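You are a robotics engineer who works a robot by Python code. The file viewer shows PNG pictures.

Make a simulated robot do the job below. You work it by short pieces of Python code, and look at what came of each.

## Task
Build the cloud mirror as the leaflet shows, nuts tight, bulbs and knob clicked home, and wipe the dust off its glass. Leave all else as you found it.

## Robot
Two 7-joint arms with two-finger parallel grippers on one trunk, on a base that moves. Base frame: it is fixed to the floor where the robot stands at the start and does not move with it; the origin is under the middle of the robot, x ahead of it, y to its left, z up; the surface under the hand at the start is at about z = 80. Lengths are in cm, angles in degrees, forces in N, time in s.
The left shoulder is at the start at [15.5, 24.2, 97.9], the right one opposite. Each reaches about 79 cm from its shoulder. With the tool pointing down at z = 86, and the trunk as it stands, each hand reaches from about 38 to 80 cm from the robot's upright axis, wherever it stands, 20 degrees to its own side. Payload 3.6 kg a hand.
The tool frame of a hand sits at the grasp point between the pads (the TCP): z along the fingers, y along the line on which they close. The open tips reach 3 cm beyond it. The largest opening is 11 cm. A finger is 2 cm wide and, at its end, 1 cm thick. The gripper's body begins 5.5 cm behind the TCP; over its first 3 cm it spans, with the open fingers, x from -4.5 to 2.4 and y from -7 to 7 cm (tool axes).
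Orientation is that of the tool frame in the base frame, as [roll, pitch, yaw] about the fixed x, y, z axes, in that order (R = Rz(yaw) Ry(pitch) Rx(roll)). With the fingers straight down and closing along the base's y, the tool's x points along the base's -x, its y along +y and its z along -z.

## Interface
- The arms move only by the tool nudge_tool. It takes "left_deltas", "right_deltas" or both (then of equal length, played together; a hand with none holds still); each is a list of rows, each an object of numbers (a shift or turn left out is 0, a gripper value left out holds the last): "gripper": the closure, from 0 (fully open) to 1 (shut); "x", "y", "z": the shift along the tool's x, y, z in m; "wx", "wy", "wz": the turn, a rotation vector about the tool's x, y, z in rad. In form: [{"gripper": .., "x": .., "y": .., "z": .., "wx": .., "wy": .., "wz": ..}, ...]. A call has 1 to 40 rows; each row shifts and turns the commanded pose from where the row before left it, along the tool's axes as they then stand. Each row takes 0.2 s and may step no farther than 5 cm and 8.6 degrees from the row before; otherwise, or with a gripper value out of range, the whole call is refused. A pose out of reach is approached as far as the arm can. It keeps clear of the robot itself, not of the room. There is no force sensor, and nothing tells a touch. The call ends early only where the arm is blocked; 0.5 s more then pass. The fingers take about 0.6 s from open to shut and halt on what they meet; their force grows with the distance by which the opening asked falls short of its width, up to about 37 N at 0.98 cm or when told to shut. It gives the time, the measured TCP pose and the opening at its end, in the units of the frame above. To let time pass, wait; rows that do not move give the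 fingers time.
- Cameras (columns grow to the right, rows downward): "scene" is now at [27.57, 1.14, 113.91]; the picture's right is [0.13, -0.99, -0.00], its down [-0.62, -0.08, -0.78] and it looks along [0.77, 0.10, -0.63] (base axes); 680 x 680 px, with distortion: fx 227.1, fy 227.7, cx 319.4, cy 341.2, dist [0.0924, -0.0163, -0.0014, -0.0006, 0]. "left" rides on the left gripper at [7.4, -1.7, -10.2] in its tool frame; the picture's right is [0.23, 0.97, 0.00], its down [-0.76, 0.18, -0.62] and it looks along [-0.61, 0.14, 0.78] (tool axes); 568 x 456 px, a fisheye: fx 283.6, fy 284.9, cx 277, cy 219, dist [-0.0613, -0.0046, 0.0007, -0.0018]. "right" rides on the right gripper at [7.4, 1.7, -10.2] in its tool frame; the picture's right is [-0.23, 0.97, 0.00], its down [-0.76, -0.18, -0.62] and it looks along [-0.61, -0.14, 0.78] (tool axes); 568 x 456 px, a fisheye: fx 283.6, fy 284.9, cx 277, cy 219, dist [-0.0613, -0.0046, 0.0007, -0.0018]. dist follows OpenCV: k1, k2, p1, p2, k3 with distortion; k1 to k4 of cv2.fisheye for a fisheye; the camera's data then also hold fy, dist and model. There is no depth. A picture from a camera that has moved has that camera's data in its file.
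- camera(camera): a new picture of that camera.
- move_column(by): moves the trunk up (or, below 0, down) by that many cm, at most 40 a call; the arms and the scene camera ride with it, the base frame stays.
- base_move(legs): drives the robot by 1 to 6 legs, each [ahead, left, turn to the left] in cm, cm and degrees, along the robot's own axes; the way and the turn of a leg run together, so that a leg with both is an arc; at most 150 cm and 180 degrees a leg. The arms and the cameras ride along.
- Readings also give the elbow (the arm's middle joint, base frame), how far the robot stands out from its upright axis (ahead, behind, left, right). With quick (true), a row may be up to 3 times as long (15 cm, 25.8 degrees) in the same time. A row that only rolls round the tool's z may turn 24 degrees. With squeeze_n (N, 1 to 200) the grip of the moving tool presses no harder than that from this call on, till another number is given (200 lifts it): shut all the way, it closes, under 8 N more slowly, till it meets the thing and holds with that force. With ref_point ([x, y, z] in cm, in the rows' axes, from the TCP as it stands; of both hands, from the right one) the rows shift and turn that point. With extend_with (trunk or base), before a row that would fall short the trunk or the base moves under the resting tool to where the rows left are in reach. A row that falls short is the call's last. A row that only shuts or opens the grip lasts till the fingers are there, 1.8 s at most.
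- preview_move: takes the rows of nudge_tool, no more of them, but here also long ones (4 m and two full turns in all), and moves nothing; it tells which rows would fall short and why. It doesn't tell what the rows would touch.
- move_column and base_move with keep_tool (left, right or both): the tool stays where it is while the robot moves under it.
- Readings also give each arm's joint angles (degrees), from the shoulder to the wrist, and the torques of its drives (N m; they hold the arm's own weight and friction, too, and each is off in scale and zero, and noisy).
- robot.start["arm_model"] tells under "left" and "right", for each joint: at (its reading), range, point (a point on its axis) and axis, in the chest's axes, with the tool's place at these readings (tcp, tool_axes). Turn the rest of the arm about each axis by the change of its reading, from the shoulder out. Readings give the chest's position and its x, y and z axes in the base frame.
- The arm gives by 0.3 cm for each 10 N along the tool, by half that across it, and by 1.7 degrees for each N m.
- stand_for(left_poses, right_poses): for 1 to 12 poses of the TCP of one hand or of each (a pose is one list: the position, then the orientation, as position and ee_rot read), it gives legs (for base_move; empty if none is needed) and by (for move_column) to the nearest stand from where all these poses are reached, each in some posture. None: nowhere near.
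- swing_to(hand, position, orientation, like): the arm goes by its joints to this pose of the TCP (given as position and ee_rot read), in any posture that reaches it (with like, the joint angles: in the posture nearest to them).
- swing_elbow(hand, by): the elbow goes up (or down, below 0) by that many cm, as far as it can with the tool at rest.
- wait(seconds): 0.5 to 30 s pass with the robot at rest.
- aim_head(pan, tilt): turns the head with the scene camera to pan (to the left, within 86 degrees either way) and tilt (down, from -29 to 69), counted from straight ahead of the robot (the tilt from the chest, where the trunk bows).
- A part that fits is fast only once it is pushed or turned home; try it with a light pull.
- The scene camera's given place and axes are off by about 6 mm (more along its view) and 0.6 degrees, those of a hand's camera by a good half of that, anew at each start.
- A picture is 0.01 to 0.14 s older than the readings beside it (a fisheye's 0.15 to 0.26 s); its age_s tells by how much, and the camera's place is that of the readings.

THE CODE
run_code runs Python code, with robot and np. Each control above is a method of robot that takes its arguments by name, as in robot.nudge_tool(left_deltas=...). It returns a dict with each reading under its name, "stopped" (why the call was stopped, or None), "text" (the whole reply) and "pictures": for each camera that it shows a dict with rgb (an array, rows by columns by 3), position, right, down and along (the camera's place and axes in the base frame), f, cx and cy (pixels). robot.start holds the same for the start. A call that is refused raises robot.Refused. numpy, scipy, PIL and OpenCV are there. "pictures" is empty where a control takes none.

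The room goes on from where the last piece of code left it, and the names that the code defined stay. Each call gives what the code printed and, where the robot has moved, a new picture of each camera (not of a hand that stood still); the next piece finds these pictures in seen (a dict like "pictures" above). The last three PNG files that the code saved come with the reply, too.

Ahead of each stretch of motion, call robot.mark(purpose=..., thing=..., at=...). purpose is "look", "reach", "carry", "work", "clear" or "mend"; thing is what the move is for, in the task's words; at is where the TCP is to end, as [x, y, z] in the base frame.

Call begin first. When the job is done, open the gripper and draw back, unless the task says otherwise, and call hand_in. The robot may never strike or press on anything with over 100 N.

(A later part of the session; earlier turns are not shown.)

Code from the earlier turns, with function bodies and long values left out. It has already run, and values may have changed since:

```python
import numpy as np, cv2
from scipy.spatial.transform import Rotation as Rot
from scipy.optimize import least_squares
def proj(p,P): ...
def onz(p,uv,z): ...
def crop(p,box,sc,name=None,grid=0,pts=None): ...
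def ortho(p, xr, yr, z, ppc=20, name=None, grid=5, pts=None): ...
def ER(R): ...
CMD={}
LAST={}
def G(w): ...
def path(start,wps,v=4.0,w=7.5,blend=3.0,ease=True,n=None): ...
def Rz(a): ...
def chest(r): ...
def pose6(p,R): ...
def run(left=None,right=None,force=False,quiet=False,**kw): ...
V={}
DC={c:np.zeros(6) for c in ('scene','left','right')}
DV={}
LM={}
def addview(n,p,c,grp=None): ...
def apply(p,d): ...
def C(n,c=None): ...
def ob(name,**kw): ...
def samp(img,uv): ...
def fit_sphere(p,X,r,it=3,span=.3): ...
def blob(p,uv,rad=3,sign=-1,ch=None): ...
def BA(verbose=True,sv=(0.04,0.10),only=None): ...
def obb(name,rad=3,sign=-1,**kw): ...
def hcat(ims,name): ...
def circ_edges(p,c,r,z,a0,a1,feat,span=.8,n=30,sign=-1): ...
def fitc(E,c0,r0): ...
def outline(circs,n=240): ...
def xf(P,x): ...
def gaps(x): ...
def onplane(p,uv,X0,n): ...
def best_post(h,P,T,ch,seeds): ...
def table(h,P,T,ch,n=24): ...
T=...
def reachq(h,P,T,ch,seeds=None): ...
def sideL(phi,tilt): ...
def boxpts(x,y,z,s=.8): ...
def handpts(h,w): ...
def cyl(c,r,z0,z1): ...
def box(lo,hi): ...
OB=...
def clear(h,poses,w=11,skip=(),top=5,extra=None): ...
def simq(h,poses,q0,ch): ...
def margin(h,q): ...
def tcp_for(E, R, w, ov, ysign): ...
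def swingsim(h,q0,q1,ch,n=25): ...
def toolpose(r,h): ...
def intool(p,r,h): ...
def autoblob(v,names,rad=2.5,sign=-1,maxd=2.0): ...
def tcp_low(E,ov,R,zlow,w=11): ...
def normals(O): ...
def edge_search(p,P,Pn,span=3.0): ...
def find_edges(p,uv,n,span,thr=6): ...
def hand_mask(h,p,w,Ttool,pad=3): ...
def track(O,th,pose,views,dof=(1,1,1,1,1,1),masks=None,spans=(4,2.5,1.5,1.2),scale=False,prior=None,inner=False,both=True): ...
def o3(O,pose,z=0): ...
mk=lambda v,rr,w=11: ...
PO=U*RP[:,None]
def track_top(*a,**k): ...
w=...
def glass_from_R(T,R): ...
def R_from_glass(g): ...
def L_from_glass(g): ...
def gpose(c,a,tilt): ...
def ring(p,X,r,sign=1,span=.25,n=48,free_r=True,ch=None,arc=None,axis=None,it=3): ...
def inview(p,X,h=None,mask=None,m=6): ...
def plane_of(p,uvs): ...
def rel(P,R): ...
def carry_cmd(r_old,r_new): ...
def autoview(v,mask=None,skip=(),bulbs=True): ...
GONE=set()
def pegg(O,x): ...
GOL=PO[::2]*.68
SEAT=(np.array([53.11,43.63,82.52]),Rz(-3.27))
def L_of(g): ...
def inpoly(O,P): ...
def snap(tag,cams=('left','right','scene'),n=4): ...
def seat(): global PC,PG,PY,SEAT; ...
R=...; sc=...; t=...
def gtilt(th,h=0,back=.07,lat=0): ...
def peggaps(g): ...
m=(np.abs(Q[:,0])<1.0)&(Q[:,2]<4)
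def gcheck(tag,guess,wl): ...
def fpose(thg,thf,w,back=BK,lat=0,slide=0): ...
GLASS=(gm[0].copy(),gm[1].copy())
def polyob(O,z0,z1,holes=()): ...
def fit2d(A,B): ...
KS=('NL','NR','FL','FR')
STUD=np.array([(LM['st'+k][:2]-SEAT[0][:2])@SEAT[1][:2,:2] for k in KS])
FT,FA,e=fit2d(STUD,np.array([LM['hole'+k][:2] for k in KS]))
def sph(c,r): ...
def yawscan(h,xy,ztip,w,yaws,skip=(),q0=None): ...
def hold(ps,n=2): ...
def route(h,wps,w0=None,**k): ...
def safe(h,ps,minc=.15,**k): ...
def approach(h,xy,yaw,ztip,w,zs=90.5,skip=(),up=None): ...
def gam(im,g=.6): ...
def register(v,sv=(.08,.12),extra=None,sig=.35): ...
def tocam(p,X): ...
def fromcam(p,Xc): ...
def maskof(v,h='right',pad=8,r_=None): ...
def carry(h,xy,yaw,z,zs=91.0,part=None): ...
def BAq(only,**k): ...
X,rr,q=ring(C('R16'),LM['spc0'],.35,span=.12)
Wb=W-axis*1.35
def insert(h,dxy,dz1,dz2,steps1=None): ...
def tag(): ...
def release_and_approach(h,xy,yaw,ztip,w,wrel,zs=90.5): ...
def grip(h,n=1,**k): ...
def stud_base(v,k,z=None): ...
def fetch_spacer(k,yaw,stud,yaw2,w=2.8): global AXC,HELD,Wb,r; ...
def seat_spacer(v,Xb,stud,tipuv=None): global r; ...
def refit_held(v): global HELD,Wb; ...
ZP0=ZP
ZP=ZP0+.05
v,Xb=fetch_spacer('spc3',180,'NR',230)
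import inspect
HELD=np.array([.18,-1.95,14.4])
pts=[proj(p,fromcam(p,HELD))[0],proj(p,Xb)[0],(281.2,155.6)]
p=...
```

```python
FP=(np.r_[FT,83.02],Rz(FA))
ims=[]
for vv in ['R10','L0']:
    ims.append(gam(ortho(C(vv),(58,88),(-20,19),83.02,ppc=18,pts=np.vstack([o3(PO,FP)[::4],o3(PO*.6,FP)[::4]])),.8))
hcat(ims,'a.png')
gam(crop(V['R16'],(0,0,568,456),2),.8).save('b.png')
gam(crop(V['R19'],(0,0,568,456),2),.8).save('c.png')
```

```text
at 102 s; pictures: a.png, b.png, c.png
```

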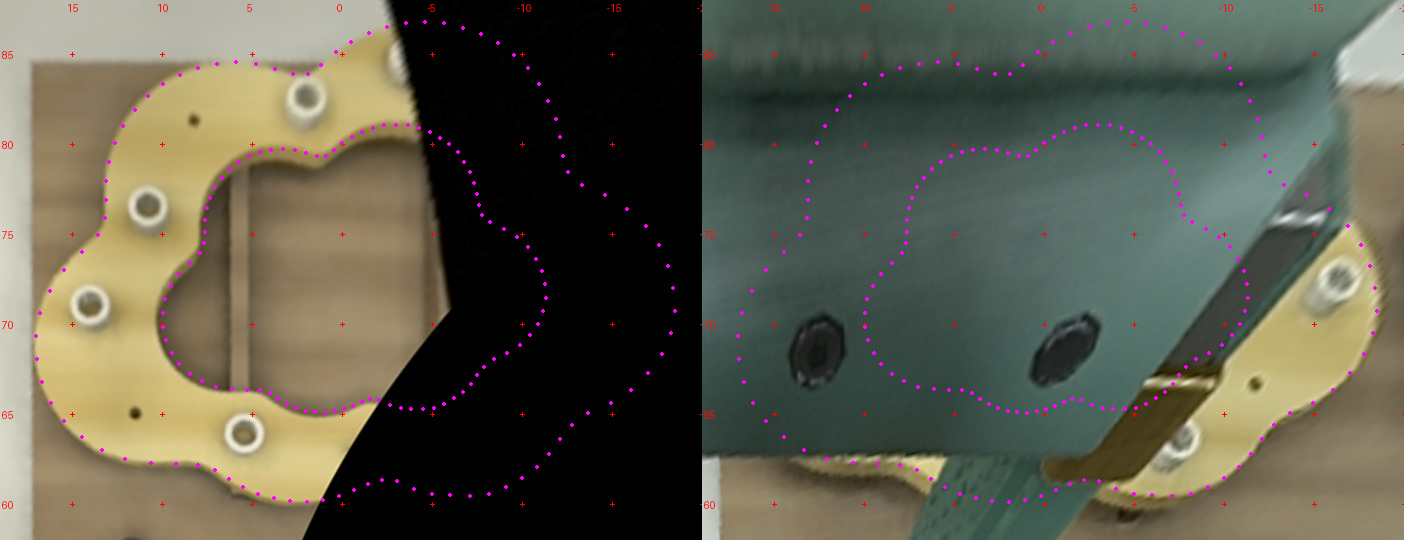

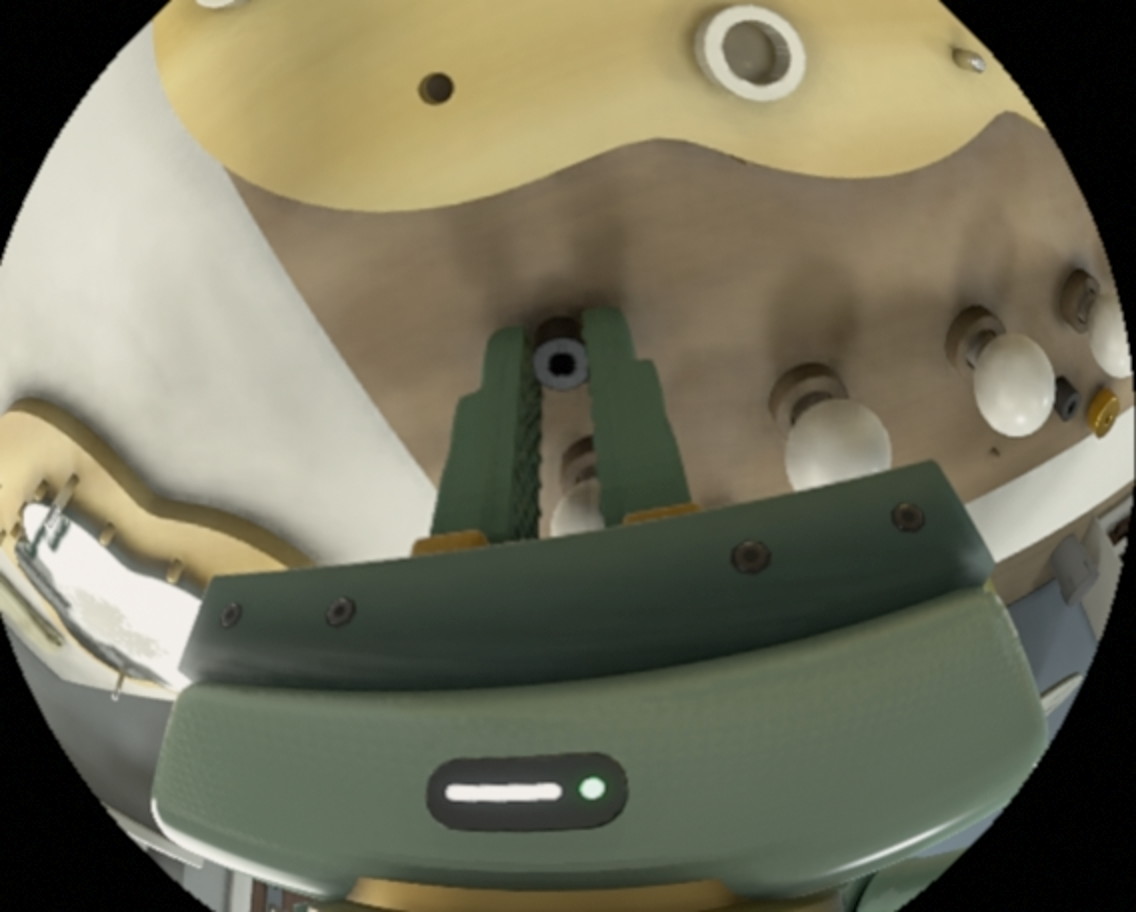

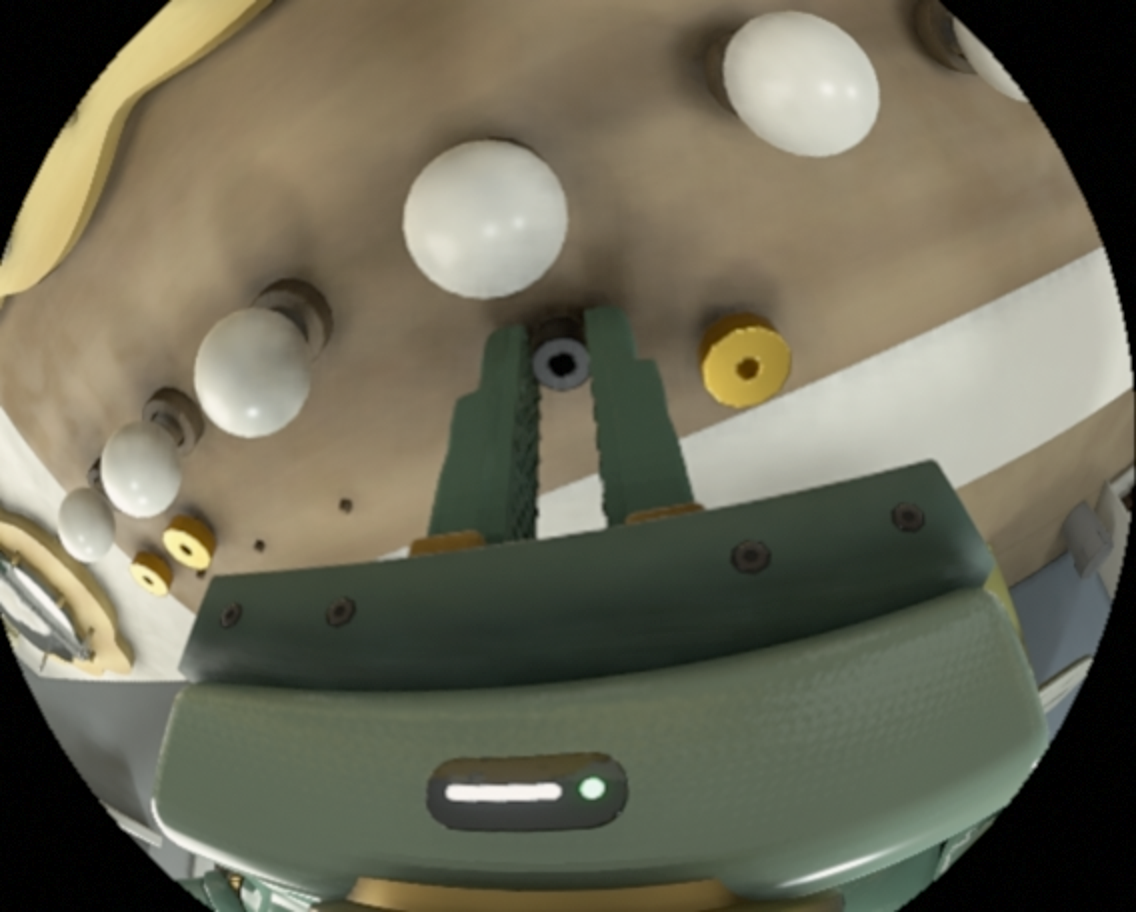

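```python
def area_c(O):
    x,y=O.T; x1,y1=np.roll(x,-1),np.roll(y,-1); c=x*y1-x1*y; A=c.sum()/2; return A,np.array([((x+x1)*c).sum(),((y+y1)*c).sum()])/6/A
A1,c1=area_c(PO); A2,c2=area_c(PO*.6); COMF=(A1*c1-A2*c2)/(A1-A2); print(A1-A2,COMF)
rad=np.linalg.norm(PO,axis=1); ang=np.degrees(np.arctan2(PO[:,1],PO[:,0]))%360
for i in range(len(PO)):
    w_=rad[(i+np.arange(-4,5))%len(PO)]
    if rad[i]==w_.max() or rad[i]==w_.min(): print('max' if rad[i]==w_.max() else 'min',round(ang[i],1),round(rad[i],2),PO[i],'com off',np.cross(PO[i]/rad[i],COMF).round(2))
ims=[gam(ortho(C(vv),(58,68),(-8,8),83.02,ppc=45,grid=1,pts=np.vstack([o3(PO,FP),o3(PO*.6,FP)])),.8) for vv in ['R16','R10']]
hcat(ims,'a.png')
ims=[]
for vv in ['R7','R8']:
    p=C(vv); pts=np.vstack([proj(p,o3(PO,FP)[::5]),proj(p,o3(PO,FP,-.85)[::5])])
    ims.append(gam(crop(p,(0,250,568,456),2.4,pts=pts),.8))
ims[0].save('b.png'); ims[1].save('c.png')
```

```text
440.02052191799015 [0.11 0.02]
min 12.0 11.67 [11.41  2.43] com off -0.0
max 55.0 15.31 [ 8.78 12.54] com off -0.08
min 77.0 14.13 [ 3.18 13.77] com off -0.11
max 109.0 18.2 [-5.93 17.21] com off -0.11
min 145.0 13.06 [-10.7    7.49] com off -0.08
min 150.0 13.06 [-11.31   6.53] com off -0.08
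max 152.0 13.09 [-11.56   6.15] com off -0.07
min 188.0 11.27 [-11.16  -1.57] com off -0.01
max 224.0 14.64 [-10.53 -10.17] com off 0.06
min 233.0 14.56 [ -8.76 -11.63] com off 0.08
max 263.0 17.98 [ -2.19 -17.85] com off 0.11
min 296.0 13.34 [  5.85 -11.99] com off 0.11
max 328.0 15.37 [13.03 -8.14] com off 0.08
at 102 s; pictures: a.png, b.png, c.png
```

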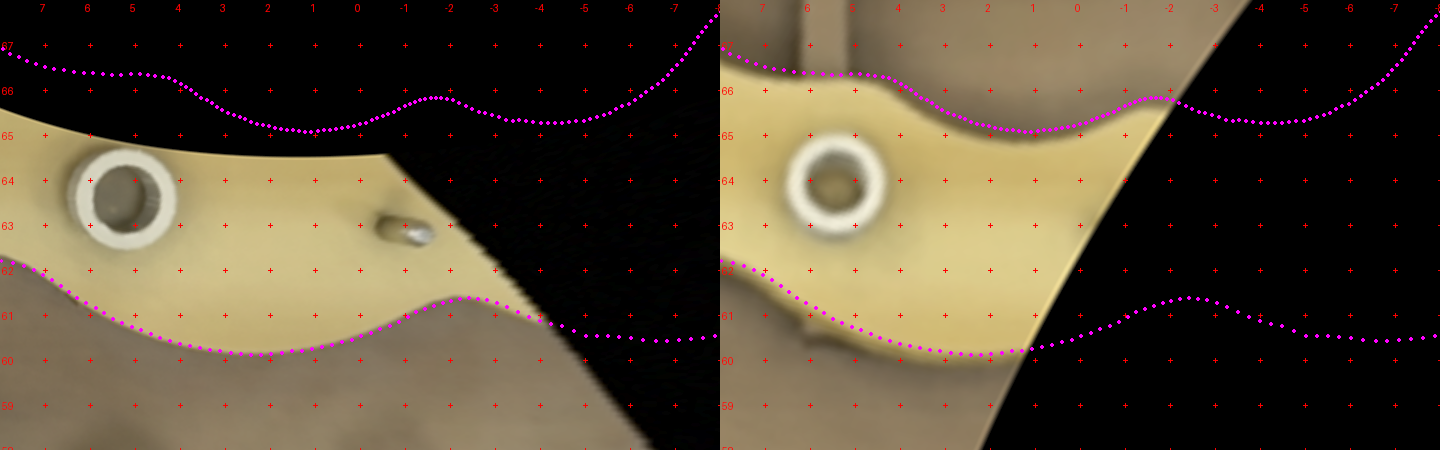

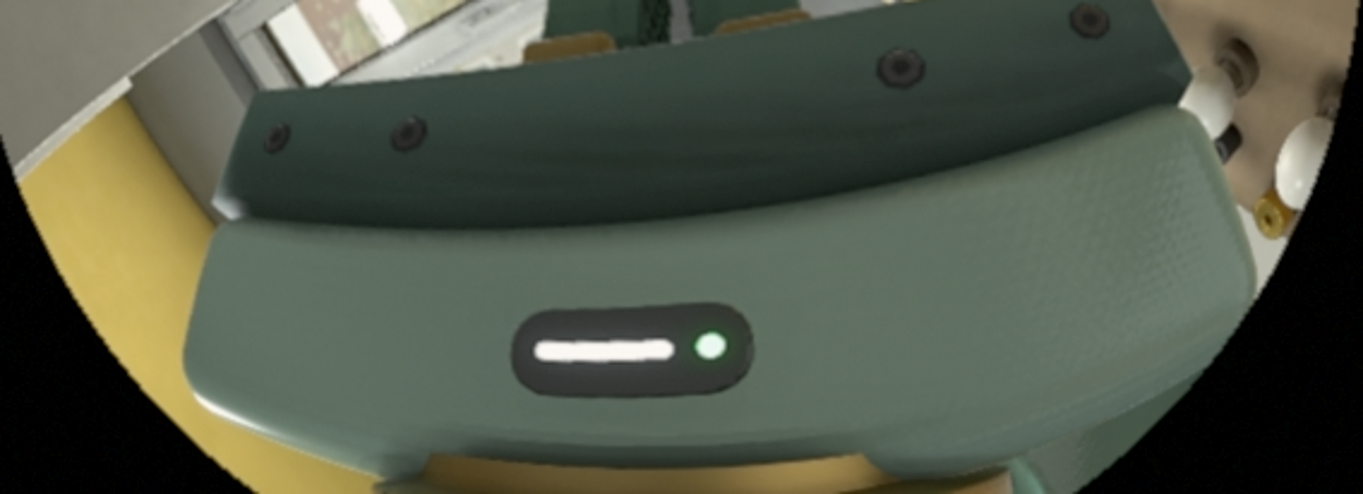

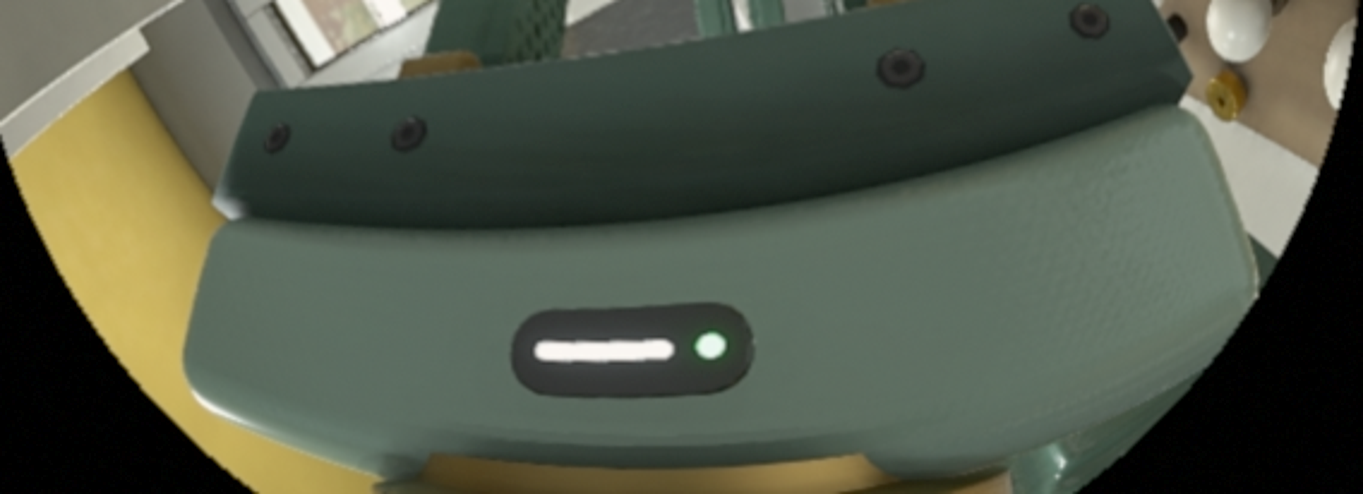

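```python
GF=8.85*np.array([np.cos(np.radians(188)),np.sin(np.radians(188))])+np.array([-.2,-.03])
gxy=FT+Rz(FA)[:2,:2]@GF; print(gxy)
a=release_and_approach('right',gxy,278.3,82.15,7.4,2.3)
print(len(a)); safe('right',a[5:],minc=.3)
print(simq('right',a,LAST['right_joint angles'],chest(LAST))[-1])
robot.mark(purpose='reach',thing='frame',at=np.r_[gxy,85.15].tolist())
r=run(right=a)
t_=tag(); snap(t_,('right','scene')); print(t_)
```

```text
[63.55 -1.9 ]
19
right clear [(('tip', 'frame'), (0.95, 13)), (('tip', 'tray'), (1.5, 12)), (('finger', 'frame'), (1.61, 13))]
(array([ 129.,   81.,  -98.,   97., -128.,  121., -106.]), np.float64(0.0), array([ 38., -15., 100.]))
t 105.8 stopped None
right [63.58, -1.9, 85.47] [180.0, 0.4, 98.1] w 7.39 q [122.9, 81.5, -90.0, 97.9, -131.2, 124.9, -107.6] cmd-meas [-0.03 -0.   -0.32] [0.4 0.1 0.2]
25
at 106 s; pictures: scene, right
```

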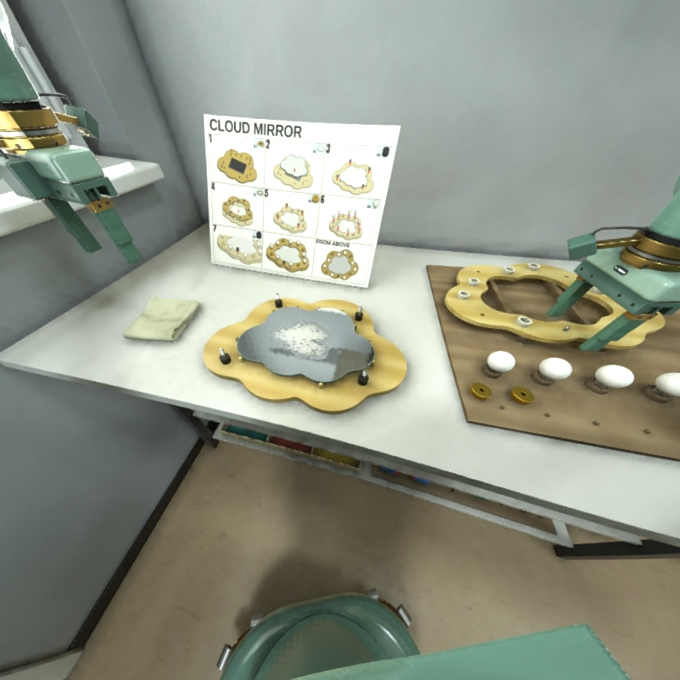

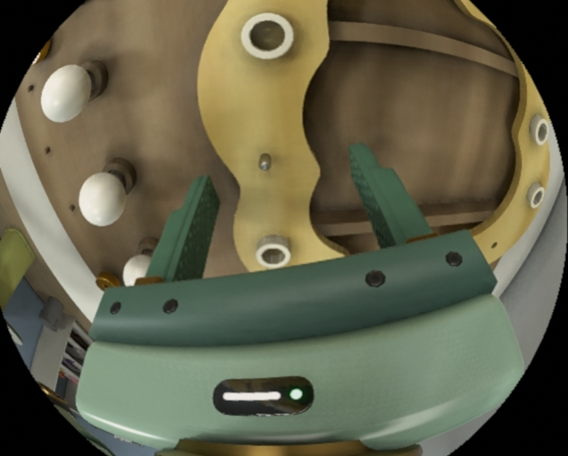

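```python
rr=robot.camera(camera='right'); print(rr['right_position'],rr['right_joint torques'],r['right_joint torques'], r['chest position'])
v='R25'; m=maskof(v); autoview(v,m); register(v); autoview(v,m); register(v)
p=C(v); print(p['position']-V[v]['position'])
t,R,sc,q=track(PO,.85,FP,[p],masks=[m],dof=(1,1,0,0,0,1)); print(t,ER(R),sc,q)
t,R,sc,q=track(PO*.59,.85,FP,[p],masks=[m],dof=(1,1,0,0,0,1),inner=True,scale=True); print(t,ER(R),sc,q)
T=toolpose(r,'right'); w=7.39
tips=np.array([[sx,sy*w/2,3] for sx in(-1,1) for sy in(-1,1)])@T[1].T+T[0]
pts=np.vstack([proj(p,o3(PO,FP)[::3]),proj(p,o3(PO*.59,FP)[::3]),proj(p,o3(PO*.59,FP,-.85)[::3]),proj(apply(V[v],DC['right']),tips)])
gam(crop(p,(140,0,568,300),3,pts=pts),.8).save('a.png')
```

```text
Traceback (most recent call last):
  File "code82", line 1, in <module>
    rr=robot.camera(camera='right'); print(rr['right_position'],rr['right_joint torques'],r['right_joint torques'], r['chest position'])
                                           ~~^^^^^^^^^^^^^^^^^^
KeyError: 'right_position'
at 106 s; pictures: none, as the robot has not moved
```

```python
print(r['right_joint torques'], r['chest position'])
v='R25'; m=maskof(v); autoview(v,m); register(v); autoview(v,m); register(v)
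p=C(v); print(p['position']-C(V[v])['position'])
t,R,sc,q=track(PO,.85,FP,[p],masks=[m],dof=(1,1,0,0,0,1)); print(t,ER(R),sc,q)
t,R,sc,q=track(PO*.59,.85,FP,[p],masks=[m],dof=(1,1,0,0,0,1),inner=True,scale=True); print(t,ER(R),sc,q)
T=toolpose(r,'right'); w=7.39
tips=np.array([[sx,sy*w/2,3] for sx in(-1,1) for sy in(-1,1)])@T[1].T+T[0]
pts=np.vstack([proj(p,o3(PO,FP)[::3]),proj(p,o3(PO*.59,FP)[::3]),proj(p,o3(PO*.59,FP,-.85)[::3]),proj(apply(V[v],DC['right']),tips)])
gam(crop(p,(140,0,568,300),3,pts=pts),.8).save('a.png')
```

```text
[8.9, -1.18, 8.07, 0.36, 0.15, -0.11, -0.04] [13.16, 33.82, 98.57]
R25 bulb1(-0.3,-1.1) bulb2(-1.1,-1.3) sockNL(-0.9,-1.7) sockTR(0.4,0.1)
R25 reg [ 0.06  0.04  0.06 -0.01 -0.04 -0.13] n 4 rms 0.16
R25 bulb1(0.2,0.2) bulb2(-0.2,-0.2) sockNL(-0.1,-0.1) sockTR(0.1,0.2)
R25 reg [ 0.06  0.04  0.06 -0.01 -0.04 -0.13] n 4 rms 0.15
[ 0.05 -0.07 -0.02]
[72.5  -0.53 83.02] [ 0.    0.   -0.09] 1.0 (95, 0.18)
[72.52 -0.57 83.02] [ 0.    0.   -0.03] 1.0526849115716743 (231, 0.26)
at 106 s; pictures: a.png
```

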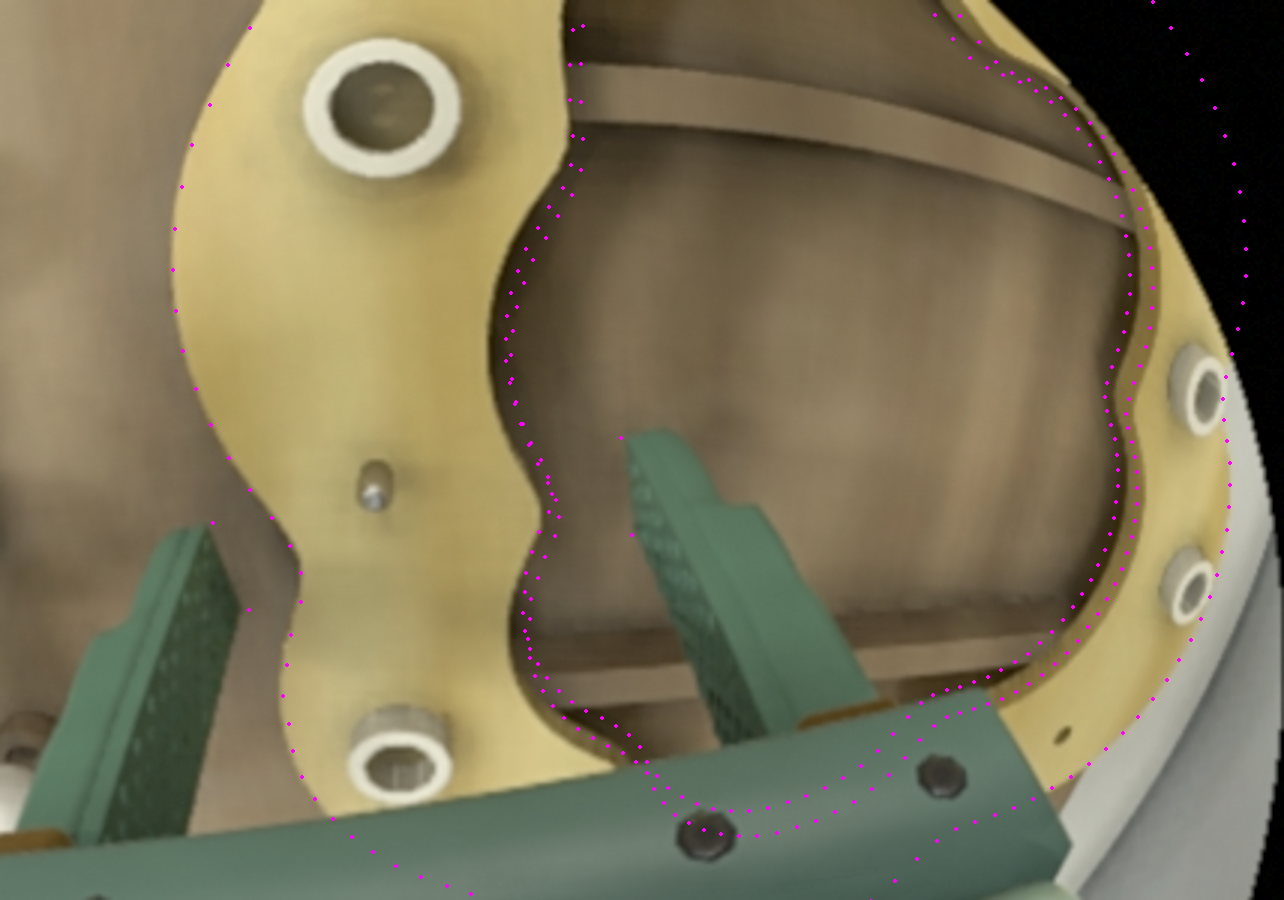

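```python
FP=(np.array([72.51,-.56,83.02]),Rz(0.05)); PI_=PO*.62
for th in (.6,.7,.8,.9,1.0):
    print(th,track(PI_,th,FP,[p],masks=[m],dof=(1,1,0,0,0,1),inner=True,spans=(1.5,1.2))[2:])
pts=np.vstack([proj(p,o3(PI_,FP)[::3]),proj(p,o3(PI_,FP,-.8)[::3])])
gam(crop(p,(460,40,568,240),6,pts=pts),.8).save('a.png')
```

```text
0.6 (np.float64(1.0), (182, 0.31))
0.7 (np.float64(1.0), (225, 0.33))
0.8 (np.float64(1.0), (236, 0.16))
0.9 (np.float64(1.0), (233, 0.34))
1.0 (np.float64(1.0), (199, 0.32))
at 106 s; pictures: a.png
```

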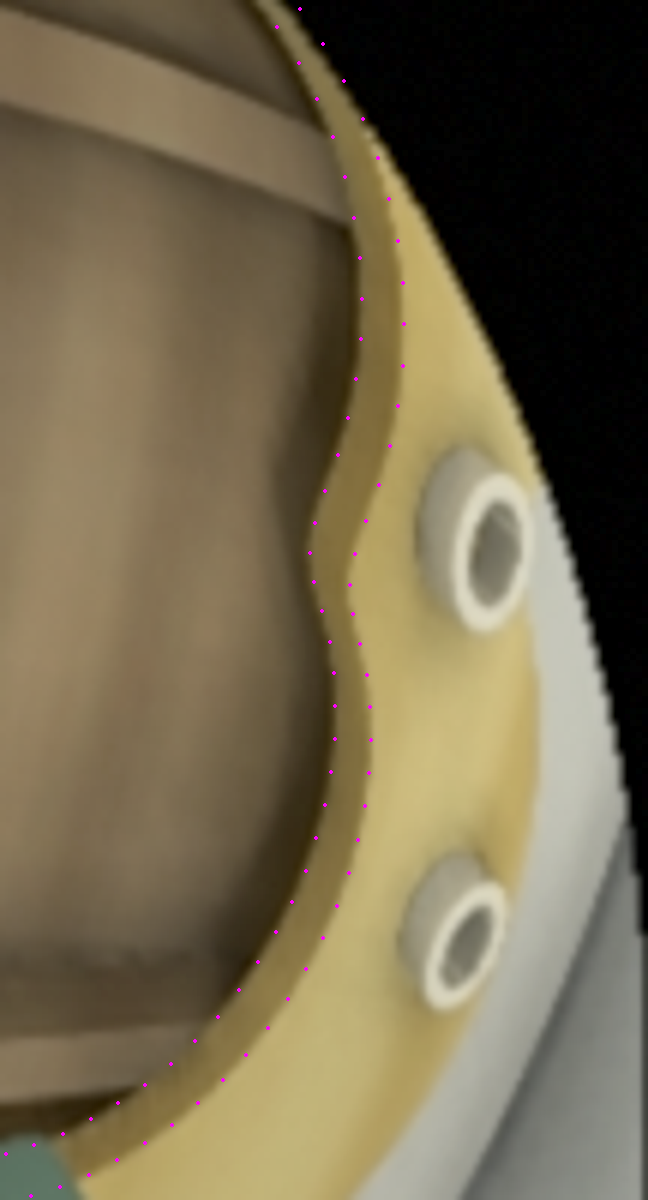

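```python
p0,R0=CMD['right']; p1=p0+[-.31,.13,-.3]
robot.mark(purpose='reach',thing='frame',at=[63.3,-1.8,85.15])
r=run(right=[(p0+(p1-p0)*.7,R0,G(6.6)),(p1,R0,G(5.8)),(p1,R0,G(5.2)),(p1,R0,1.0),(p1,R0,1.0),(p1,R0,1.0)])
t_=tag(); snap(t_,('right','scene')); print(t_,r['right_joint torques'])
v='R'+t_; m=maskof(v); autoview(v,m,skip=[k for k in LM if k.startswith(('sock','hole'))]); register(v); p=C(v); print(p['position']-C(V[v])['position'])
print(track(PI_,.8,FP,[p],masks=[m],dof=(1,1,0,0,0,1),inner=True))
```

```text
t 107.5 stopped None
right [63.26, -1.64, 85.0] [-179.8, 0.4, 98.1] w 4.51 q [122.3, 82.0, -89.9, 98.9, -130.8, 124.3, -106.5] cmd-meas [-0.02 -0.13 -0.15] [ 0.4 -0.1  0.2]
26 [8.88, -1.69, 7.89, -0.08, 0.02, 0.1, -0.06]
R26 bulb1(0.7,-1.0) bulb2(0.2,-0.6)
R26 reg [-0.03  0.04  0.01  0.01  0.   -0.04] n 2 rms 0.12
[-0.03 -0.03  0.02]
(array([72.48, -0.25, 83.02]), array([[ 1.  , -0.03,  0.  ],
       [ 0.03,  1.  ,  0.  ],
       [ 0.  ,  0.  ,  1.  ]]), np.float64(1.0), (187, 0.37))
at 108 s; pictures: scene, right
```

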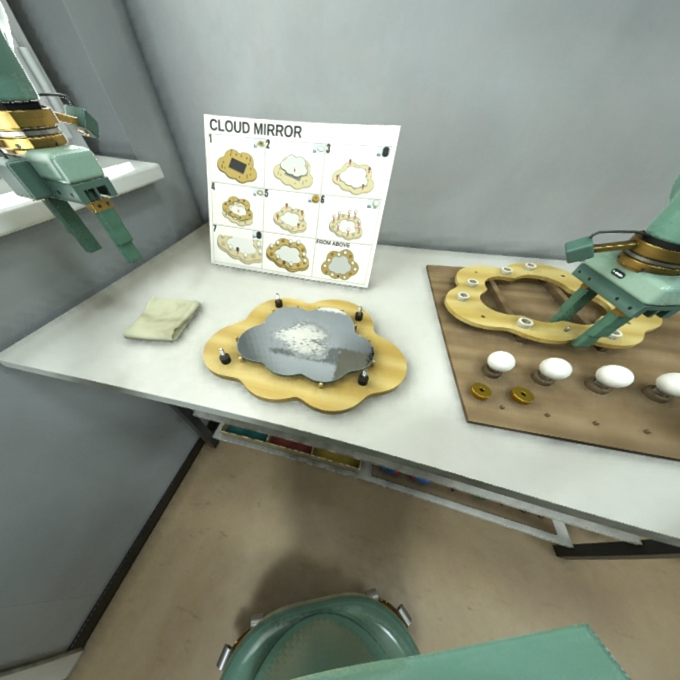

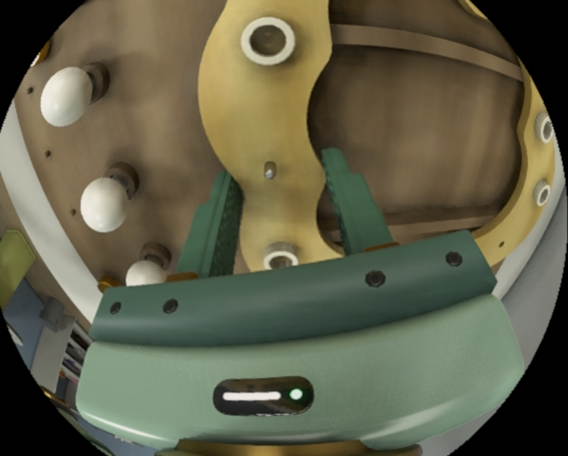

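```python
GONE|={k for k in LM if k.startswith(('sock','hole'))}
p0,R0=CMD['right']
robot.mark(purpose='carry',thing='frame',at=[44.0,43.0,88.5])
r=run(right=hold([(p0+[0,0,z],R0) for z in (.4,1.4,3,4.4,5)],2))
t_=tag(); snap(t_,('right','scene')); print(t_,r['right_joint torques'])
v='R'+t_; m=maskof(v); autoview(v,m); register(v); p=C(v); print(p['position']-C(V[v])['position'])
def track2(pose,views,masks,dof=(1,1,1,1,1,1),spans=(5,3,2,1.3),prior=None):
    """outer and inner outline of the frame together"""
    t,R=np.array(pose[0],float),pose[1].copy(); dof=np.array(dof,bool); th=.8; t0,R0=t.copy(),R.copy()
    for span in spans:
        data=[]
        for j,p in enumerate(views):
          for O,sg in ((PO,1),(PI_,-1)):
            N=normals(O); W=np.c_[O,np.zeros(len(O))]@R.T+t; Nw=np.c_[N,np.zeros(len(O))]@R.T*sg
            vd=np.array(p['position'])-W; vd/=np.linalg.norm(vd,axis=1)[:,None]; face=(vd*Nw).sum(1)
            for dz,sel in ((0,np.abs(face)>.02),(-th,face>.02)):
                Q=np.c_[O,np.full(len(O),dz)]; W=Q@R.T+t; uv=proj(p,W)
                tg=np.roll(uv,-1,0)-np.roll(uv,1,0); n=np.stack([tg[:,1],-tg[:,0]],1); n/=np.linalg.norm(n,axis=1)[:,None]+1e-9
                sep=np.abs(((proj(p,W-R[:,2]*th)-uv)*n).sum(1))
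                d,ok=find_edges(p,uv,n,span); ok&=sel&((face<0)|(sep>span*1.2)|((dz<0)&(span>2)))
                if masks and masks[j] is not None:
                    ij=np.clip(uv.round().astype(int),0,[p['rgb'].shape[1]-1,p['rgb'].shape[0]-1]); ok&=masks[j][ij[:,1],ij[:,0]]==0
                data.append((p,Q[ok],(uv+d[:,None]*n)[ok],n[ok]))
        def unpack(x):
            v=np.zeros(6); v[dof]=x; return t+v[:3],Rot.from_rotvec(np.radians(v[3:6])).as_matrix()@R
        def f(x):
            tt,RR=unpack(x); out=[((proj(p,Q@RR.T+tt)-e)*n).sum(1) for p,Q,e,n in data if len(Q)]
            if prior is not None: out.append(np.r_[tt-t0,np.degrees(Rot.from_matrix(RR@R0.T).as_rotvec())]/np.array(prior)*.5)
            return np.concatenate(out)
        s=least_squares(f,np.zeros(dof.sum()),loss='cauchy',f_scale=max(.4,span/4)); t,R=unpack(s.x)
    print('frame',t,ER(R),len(s.fun),round(float(np.median(np.abs(s.fun))),2))
    return t,R
FH=track2((np.array([72.48,-.25,88.0]),Rz(1.7)),[p],[m],spans=(8,5,3,2,1.3))
gam(crop(p,(140,0,568,300),3,pts=np.vstack([proj(p,o3(PO,FH)[::3]),proj(p,o3(PI_,FH)[::3])])),.8).save('a.png')
```

```text
t 109.0 stopped None
right [63.28, -1.66, 89.94] [-179.4, 0.4, 98.0] w 4.51 q [129.3, 79.5, -89.1, 95.8, -137.4, 137.8, -115.5] cmd-meas [-0.04 -0.11 -0.09] [ 0.5 -0.5  0.3]
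27 [9.42, -3.53, 8.82, 0.11, 0.07, -0.31, 0.02]
R27 bulb1(0.6,0.4) bulb2(0.3,0.3) bulb3(-0.1,0.2) nut1(0.5,0.2)
R27 reg [-0.01 -0.01 -0.04  0.06  0.02 -0.06] n 4 rms 0.10
[-0.    0.03  0.02]
frame [72.42 -0.25 88.08] [-0.45  0.38  1.68] 240 0.19
at 109 s; pictures: scene, right, a.png
```

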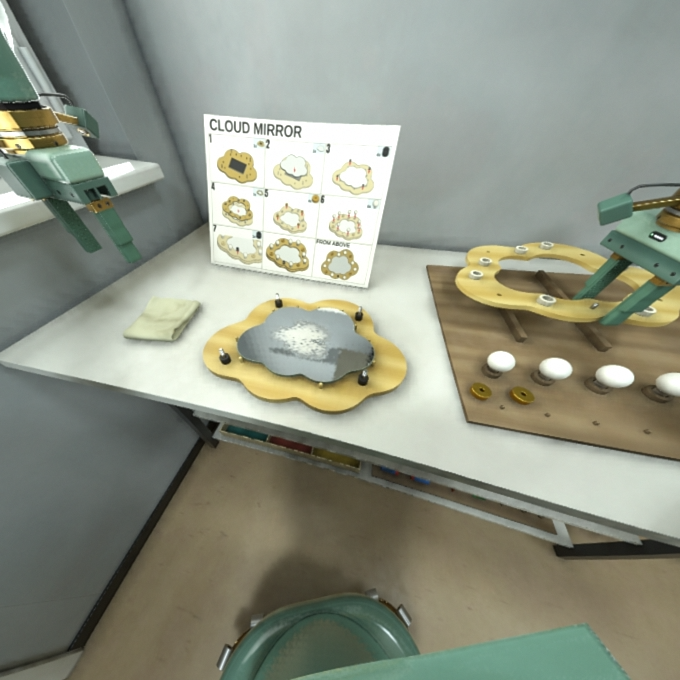

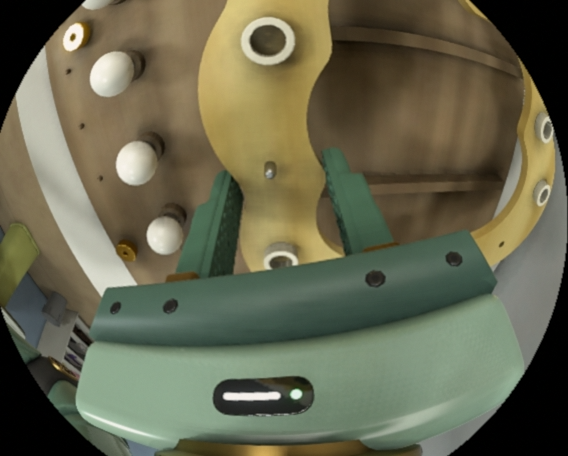

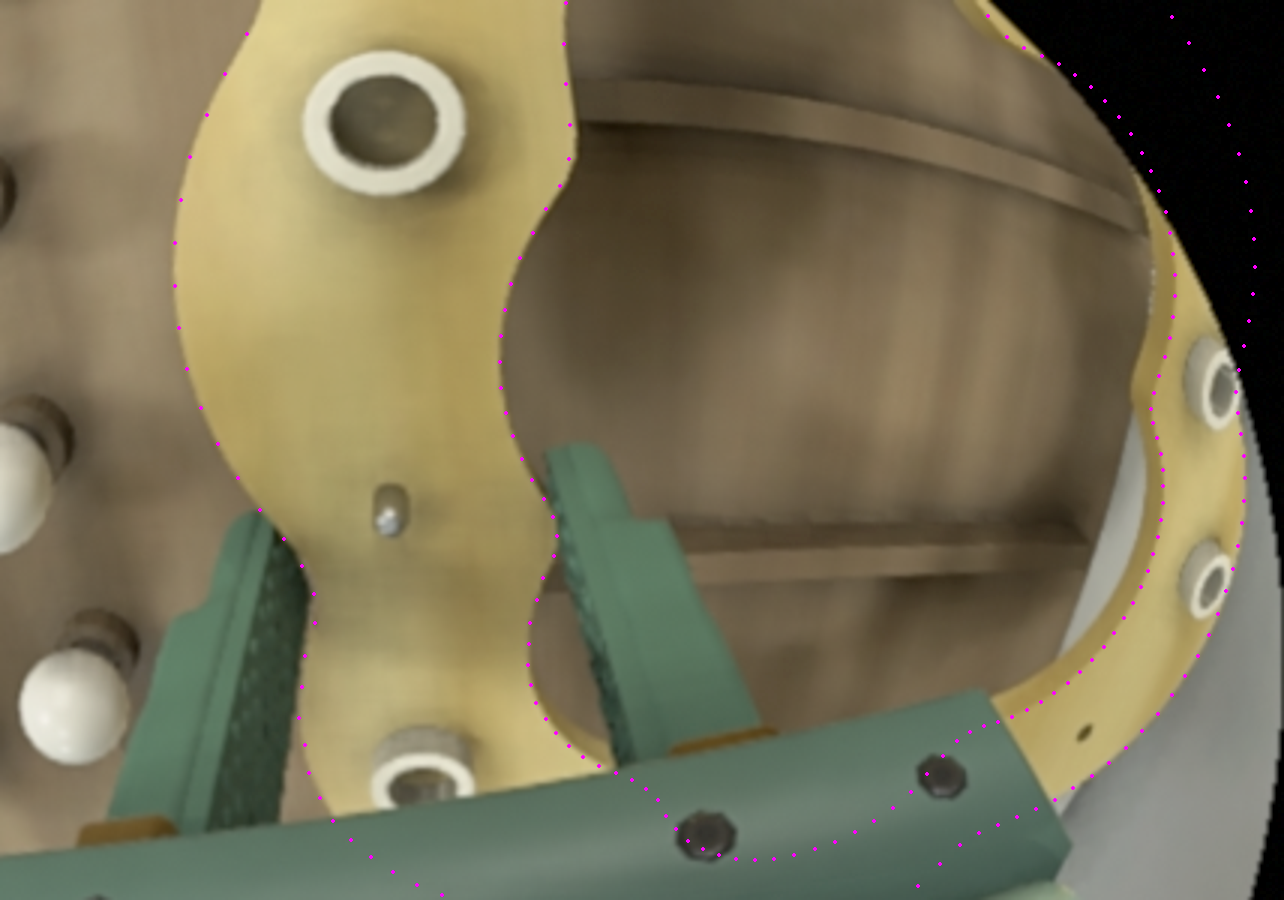

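```python
PP=(np.r_[SEAT[0][:2],ZP0],SEAT[1])
for vv in ['S11','S16','S25','S27']:
    if vv not in DV or vv in('S25','S27'):
        autoview(vv); register(vv)
    p=C(vv); t,R,sc,q=track(PO,1.15,PP,[p],dof=(1,1,0,0,0,1),spans=(2,1.5,1.2)); print(vv,t,ER(R),q,p['position'])
print({k:LM[k] for k in LM if k.startswith(('st','sb'))})
FHT=intool(FH,toolpose(r,'right')) if False else None
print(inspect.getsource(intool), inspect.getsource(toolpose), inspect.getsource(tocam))
p=C('S27'); gam(crop(p,(195,280,415,420),6,pts=np.vstack([proj(p,o3(PO,PP)[::4])]+[proj(p,LM['st'+k]) for k in KS])),.9).save('a.png')
```

```text
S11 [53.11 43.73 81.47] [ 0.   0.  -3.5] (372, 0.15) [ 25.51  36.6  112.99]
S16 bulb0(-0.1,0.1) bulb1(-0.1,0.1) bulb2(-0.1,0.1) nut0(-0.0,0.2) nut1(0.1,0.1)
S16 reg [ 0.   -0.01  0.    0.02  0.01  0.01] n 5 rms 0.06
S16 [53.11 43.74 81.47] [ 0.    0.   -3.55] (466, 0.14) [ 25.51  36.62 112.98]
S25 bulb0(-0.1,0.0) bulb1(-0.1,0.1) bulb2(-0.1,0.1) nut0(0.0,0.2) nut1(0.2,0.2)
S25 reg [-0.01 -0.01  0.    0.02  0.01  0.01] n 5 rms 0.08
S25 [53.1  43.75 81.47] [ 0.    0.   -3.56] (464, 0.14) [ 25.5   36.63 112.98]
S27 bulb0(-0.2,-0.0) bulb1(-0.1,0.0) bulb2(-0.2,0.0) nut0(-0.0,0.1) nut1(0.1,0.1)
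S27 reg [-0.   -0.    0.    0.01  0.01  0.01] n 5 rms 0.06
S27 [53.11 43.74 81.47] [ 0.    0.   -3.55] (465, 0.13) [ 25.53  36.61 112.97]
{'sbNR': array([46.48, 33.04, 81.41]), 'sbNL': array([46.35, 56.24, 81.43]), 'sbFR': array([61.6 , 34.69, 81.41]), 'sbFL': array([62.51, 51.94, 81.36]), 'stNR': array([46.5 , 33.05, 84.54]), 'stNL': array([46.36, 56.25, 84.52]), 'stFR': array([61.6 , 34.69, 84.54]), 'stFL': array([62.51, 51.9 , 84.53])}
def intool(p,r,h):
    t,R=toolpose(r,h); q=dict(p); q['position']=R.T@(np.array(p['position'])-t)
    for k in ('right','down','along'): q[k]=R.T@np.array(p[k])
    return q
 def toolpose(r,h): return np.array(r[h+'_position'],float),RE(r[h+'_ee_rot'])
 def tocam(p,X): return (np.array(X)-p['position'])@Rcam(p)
at 109 s; pictures: a.png
```

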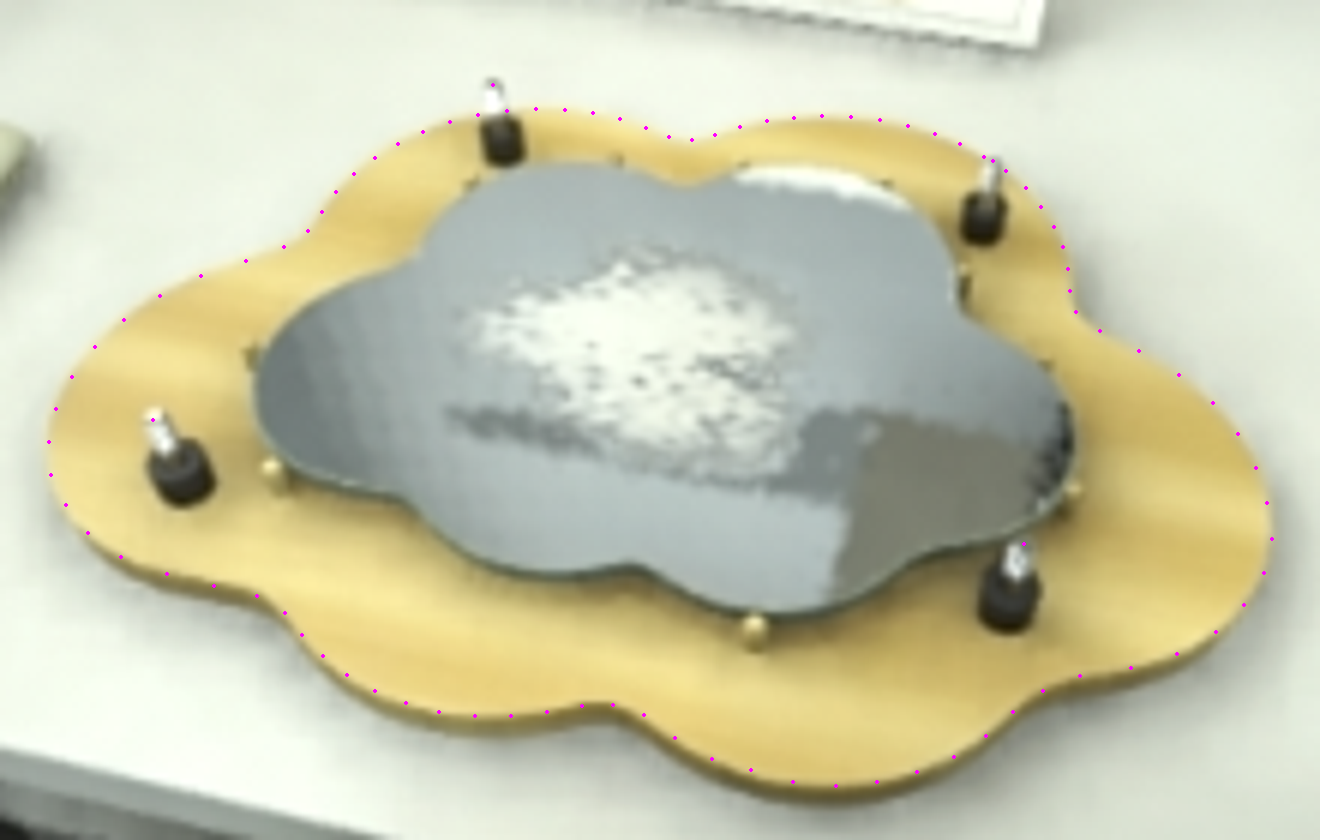

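```python
OB.pop('frame',None)
for k in list(OB):
    if k.startswith('sock'): OB.pop(k)
p0,R0=CMD['right']
FTG=(np.array([53.12,43.72,86.1]),Rz(-3.53))
dyaw=-3.53-ER(FH[1])[2]; Q=Rz(dyaw)
pt=FTG[0]+Q@(p0-FH[0]); Rt=Q@R0; print(pt)
held=(np.vstack([o3(PO,FH,-.8)[::3],o3(PI_,FH,-.8)[::3],o3(PO*.8,FH,-.8)[::3],o3(PO,FH,0)[::3]])-p0)@R0
a=path((p0,R0),[(np.r_[51,20,90.3],Rz(dyaw*.6)@R0),(np.r_[pt[:2],90.0],Rt),(pt,Rt)],v=3.8,w=6,blend=9)
a=hold(a,2); print(len(a)); safe('right',a,w=4.5,extra=held,minc=.5)
print(clear('right',a,w=4.5,extra=held,top=8,skip=[k for k in OB if k not in('leaflet','bulb0','bulb1')]))
r=run(right=a)
t_=tag(); snap(t_); print(t_,r['right_joint torques'])
```

```text
[43.84 43.04 87.87]
17
right clear [(('held', 'stFL'), (0.58, 16)), (('held', 'stNL'), (0.7, 14)), (('held', 'stFR'), (0.73, 16))]
[(('tip', 'bulb0'), (1.88, 4)), (('held', 'bulb0'), (2.4, 4)), (('held', 'bulb1'), (2.47, 4)), (('tip', 'bulb1'), (2.61, 2)), (('held', 'leaflet'), (3.38, 5)), (('finger', 'bulb0'), (4.08, 4)), (('finger', 'bulb1'), (4.31, 2)), (('body', 'bulb1'), (10.2, 1))]
t 112.5 stopped None
right [43.77, 43.24, 87.94] [-180.0, 0.1, 93.3] w 4.51 q [115.4, 13.5, -76.7, 109.0, -127.9, 128.1, -24.4] cmd-meas [ 0.07 -0.2  -0.07] [ 0.1  0.  -0.2]
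28 [15.01, 1.62, 8.48, -0.88, -0.09, -0.16, -0.09]
at 113 s; pictures: scene, right
```

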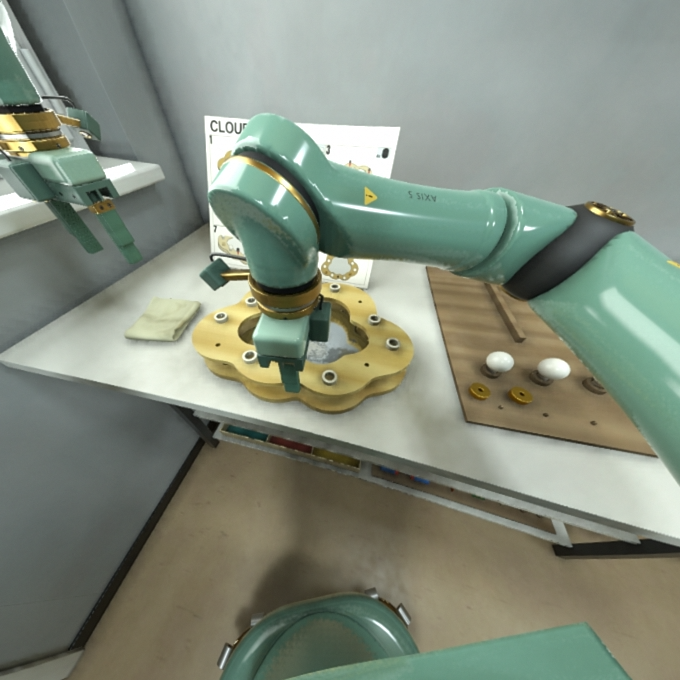

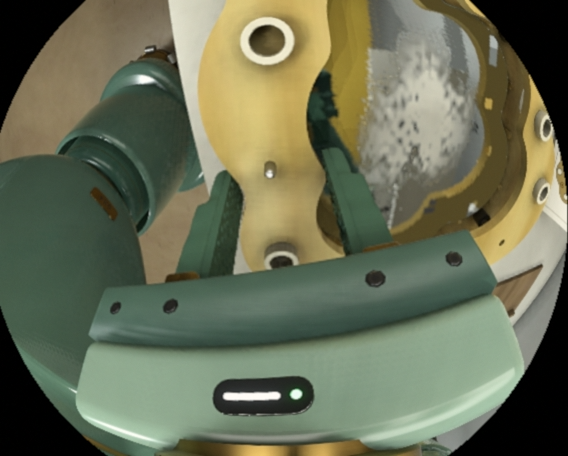

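```python
PP=(np.array([53.11,43.74,ZP0]),Rz(-3.55))
vv='S28'; autoview(vv,skip=['bulb2','bulb3']); register(vv); ps=C(vv); ms=maskof(vv,pad=4)
ms[:330,230:335]=1
F1=track2(FTG,[ps],[ms],spans=(3,2,1.3,1.1))
F1b=track2((np.r_[FTG[0][:2],86.15],FTG[1]),[ps],[ms],spans=(3,2,1.3,1.1),dof=(1,1,0,0,0,1))
pr=C('R28'); mr=maskof('R28'); F2=track2(FTG,[pr],[mr])
pl=C('L28')
print(track(PO,1.15,PP,[ps],dof=(1,1,0,0,0,1),spans=(1.5,1.2),masks=[(lambda m:(cv2.fillPoly(m,[proj(ps,o3(PO*1.03,FTG,-.8)).astype(np.int32)],1),m)[1])(ms.copy())]))
gam(crop(ps,(185,275,425,420),6,pts=np.vstack([proj(ps,o3(PO,PP)[::4]),proj(ps,o3(PO,F1)[::4]),proj(ps,o3(PI_,F1)[::4]),proj(ps,o3(STUD,F1))])),.9).save('a.png')
gam(crop(pl,(0,0,568,456),2,pts=np.vstack([proj(pl,o3(PO,PP)[::4]),proj(pl,o3(PO,F1)[::4])])),.9).save('b.png')
gam(crop(pr,(140,0,568,300),3,pts=np.vstack([proj(pr,o3(PO,PP)[::3]),proj(pr,o3(GOL,GLASS)[::3])]+[proj(pr,LM['st'+k]) for k in KS])),.7).save('c.png')
```

```text
S28 bulb0(-0.1,0.2) bulb1(-0.0,0.1) nut0(-0.1,0.1) nut1(0.1,0.1)
S28 reg [ 0.01 -0.01  0.    0.01  0.   -0.  ] n 4 rms 0.07
frame [53.09 43.85 85.92] [-0.19  0.56 -2.86] 391 0.17
frame [52.98 43.94 86.15] [ 0.    0.   -3.02] 379 0.39
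frame [53.09 43.93 85.87] [ 0.05  0.29 -2.78] 212 0.19
(array([53.09, 43.77, 81.47]), array([[ 1.  ,  0.06,  0.  ],
       [-0.06,  1.  ,  0.  ],
       [ 0.  ,  0.  ,  1.  ]]), np.float64(1.0), (239, 0.14))
at 113 s; pictures: a.png, b.png, c.png
```

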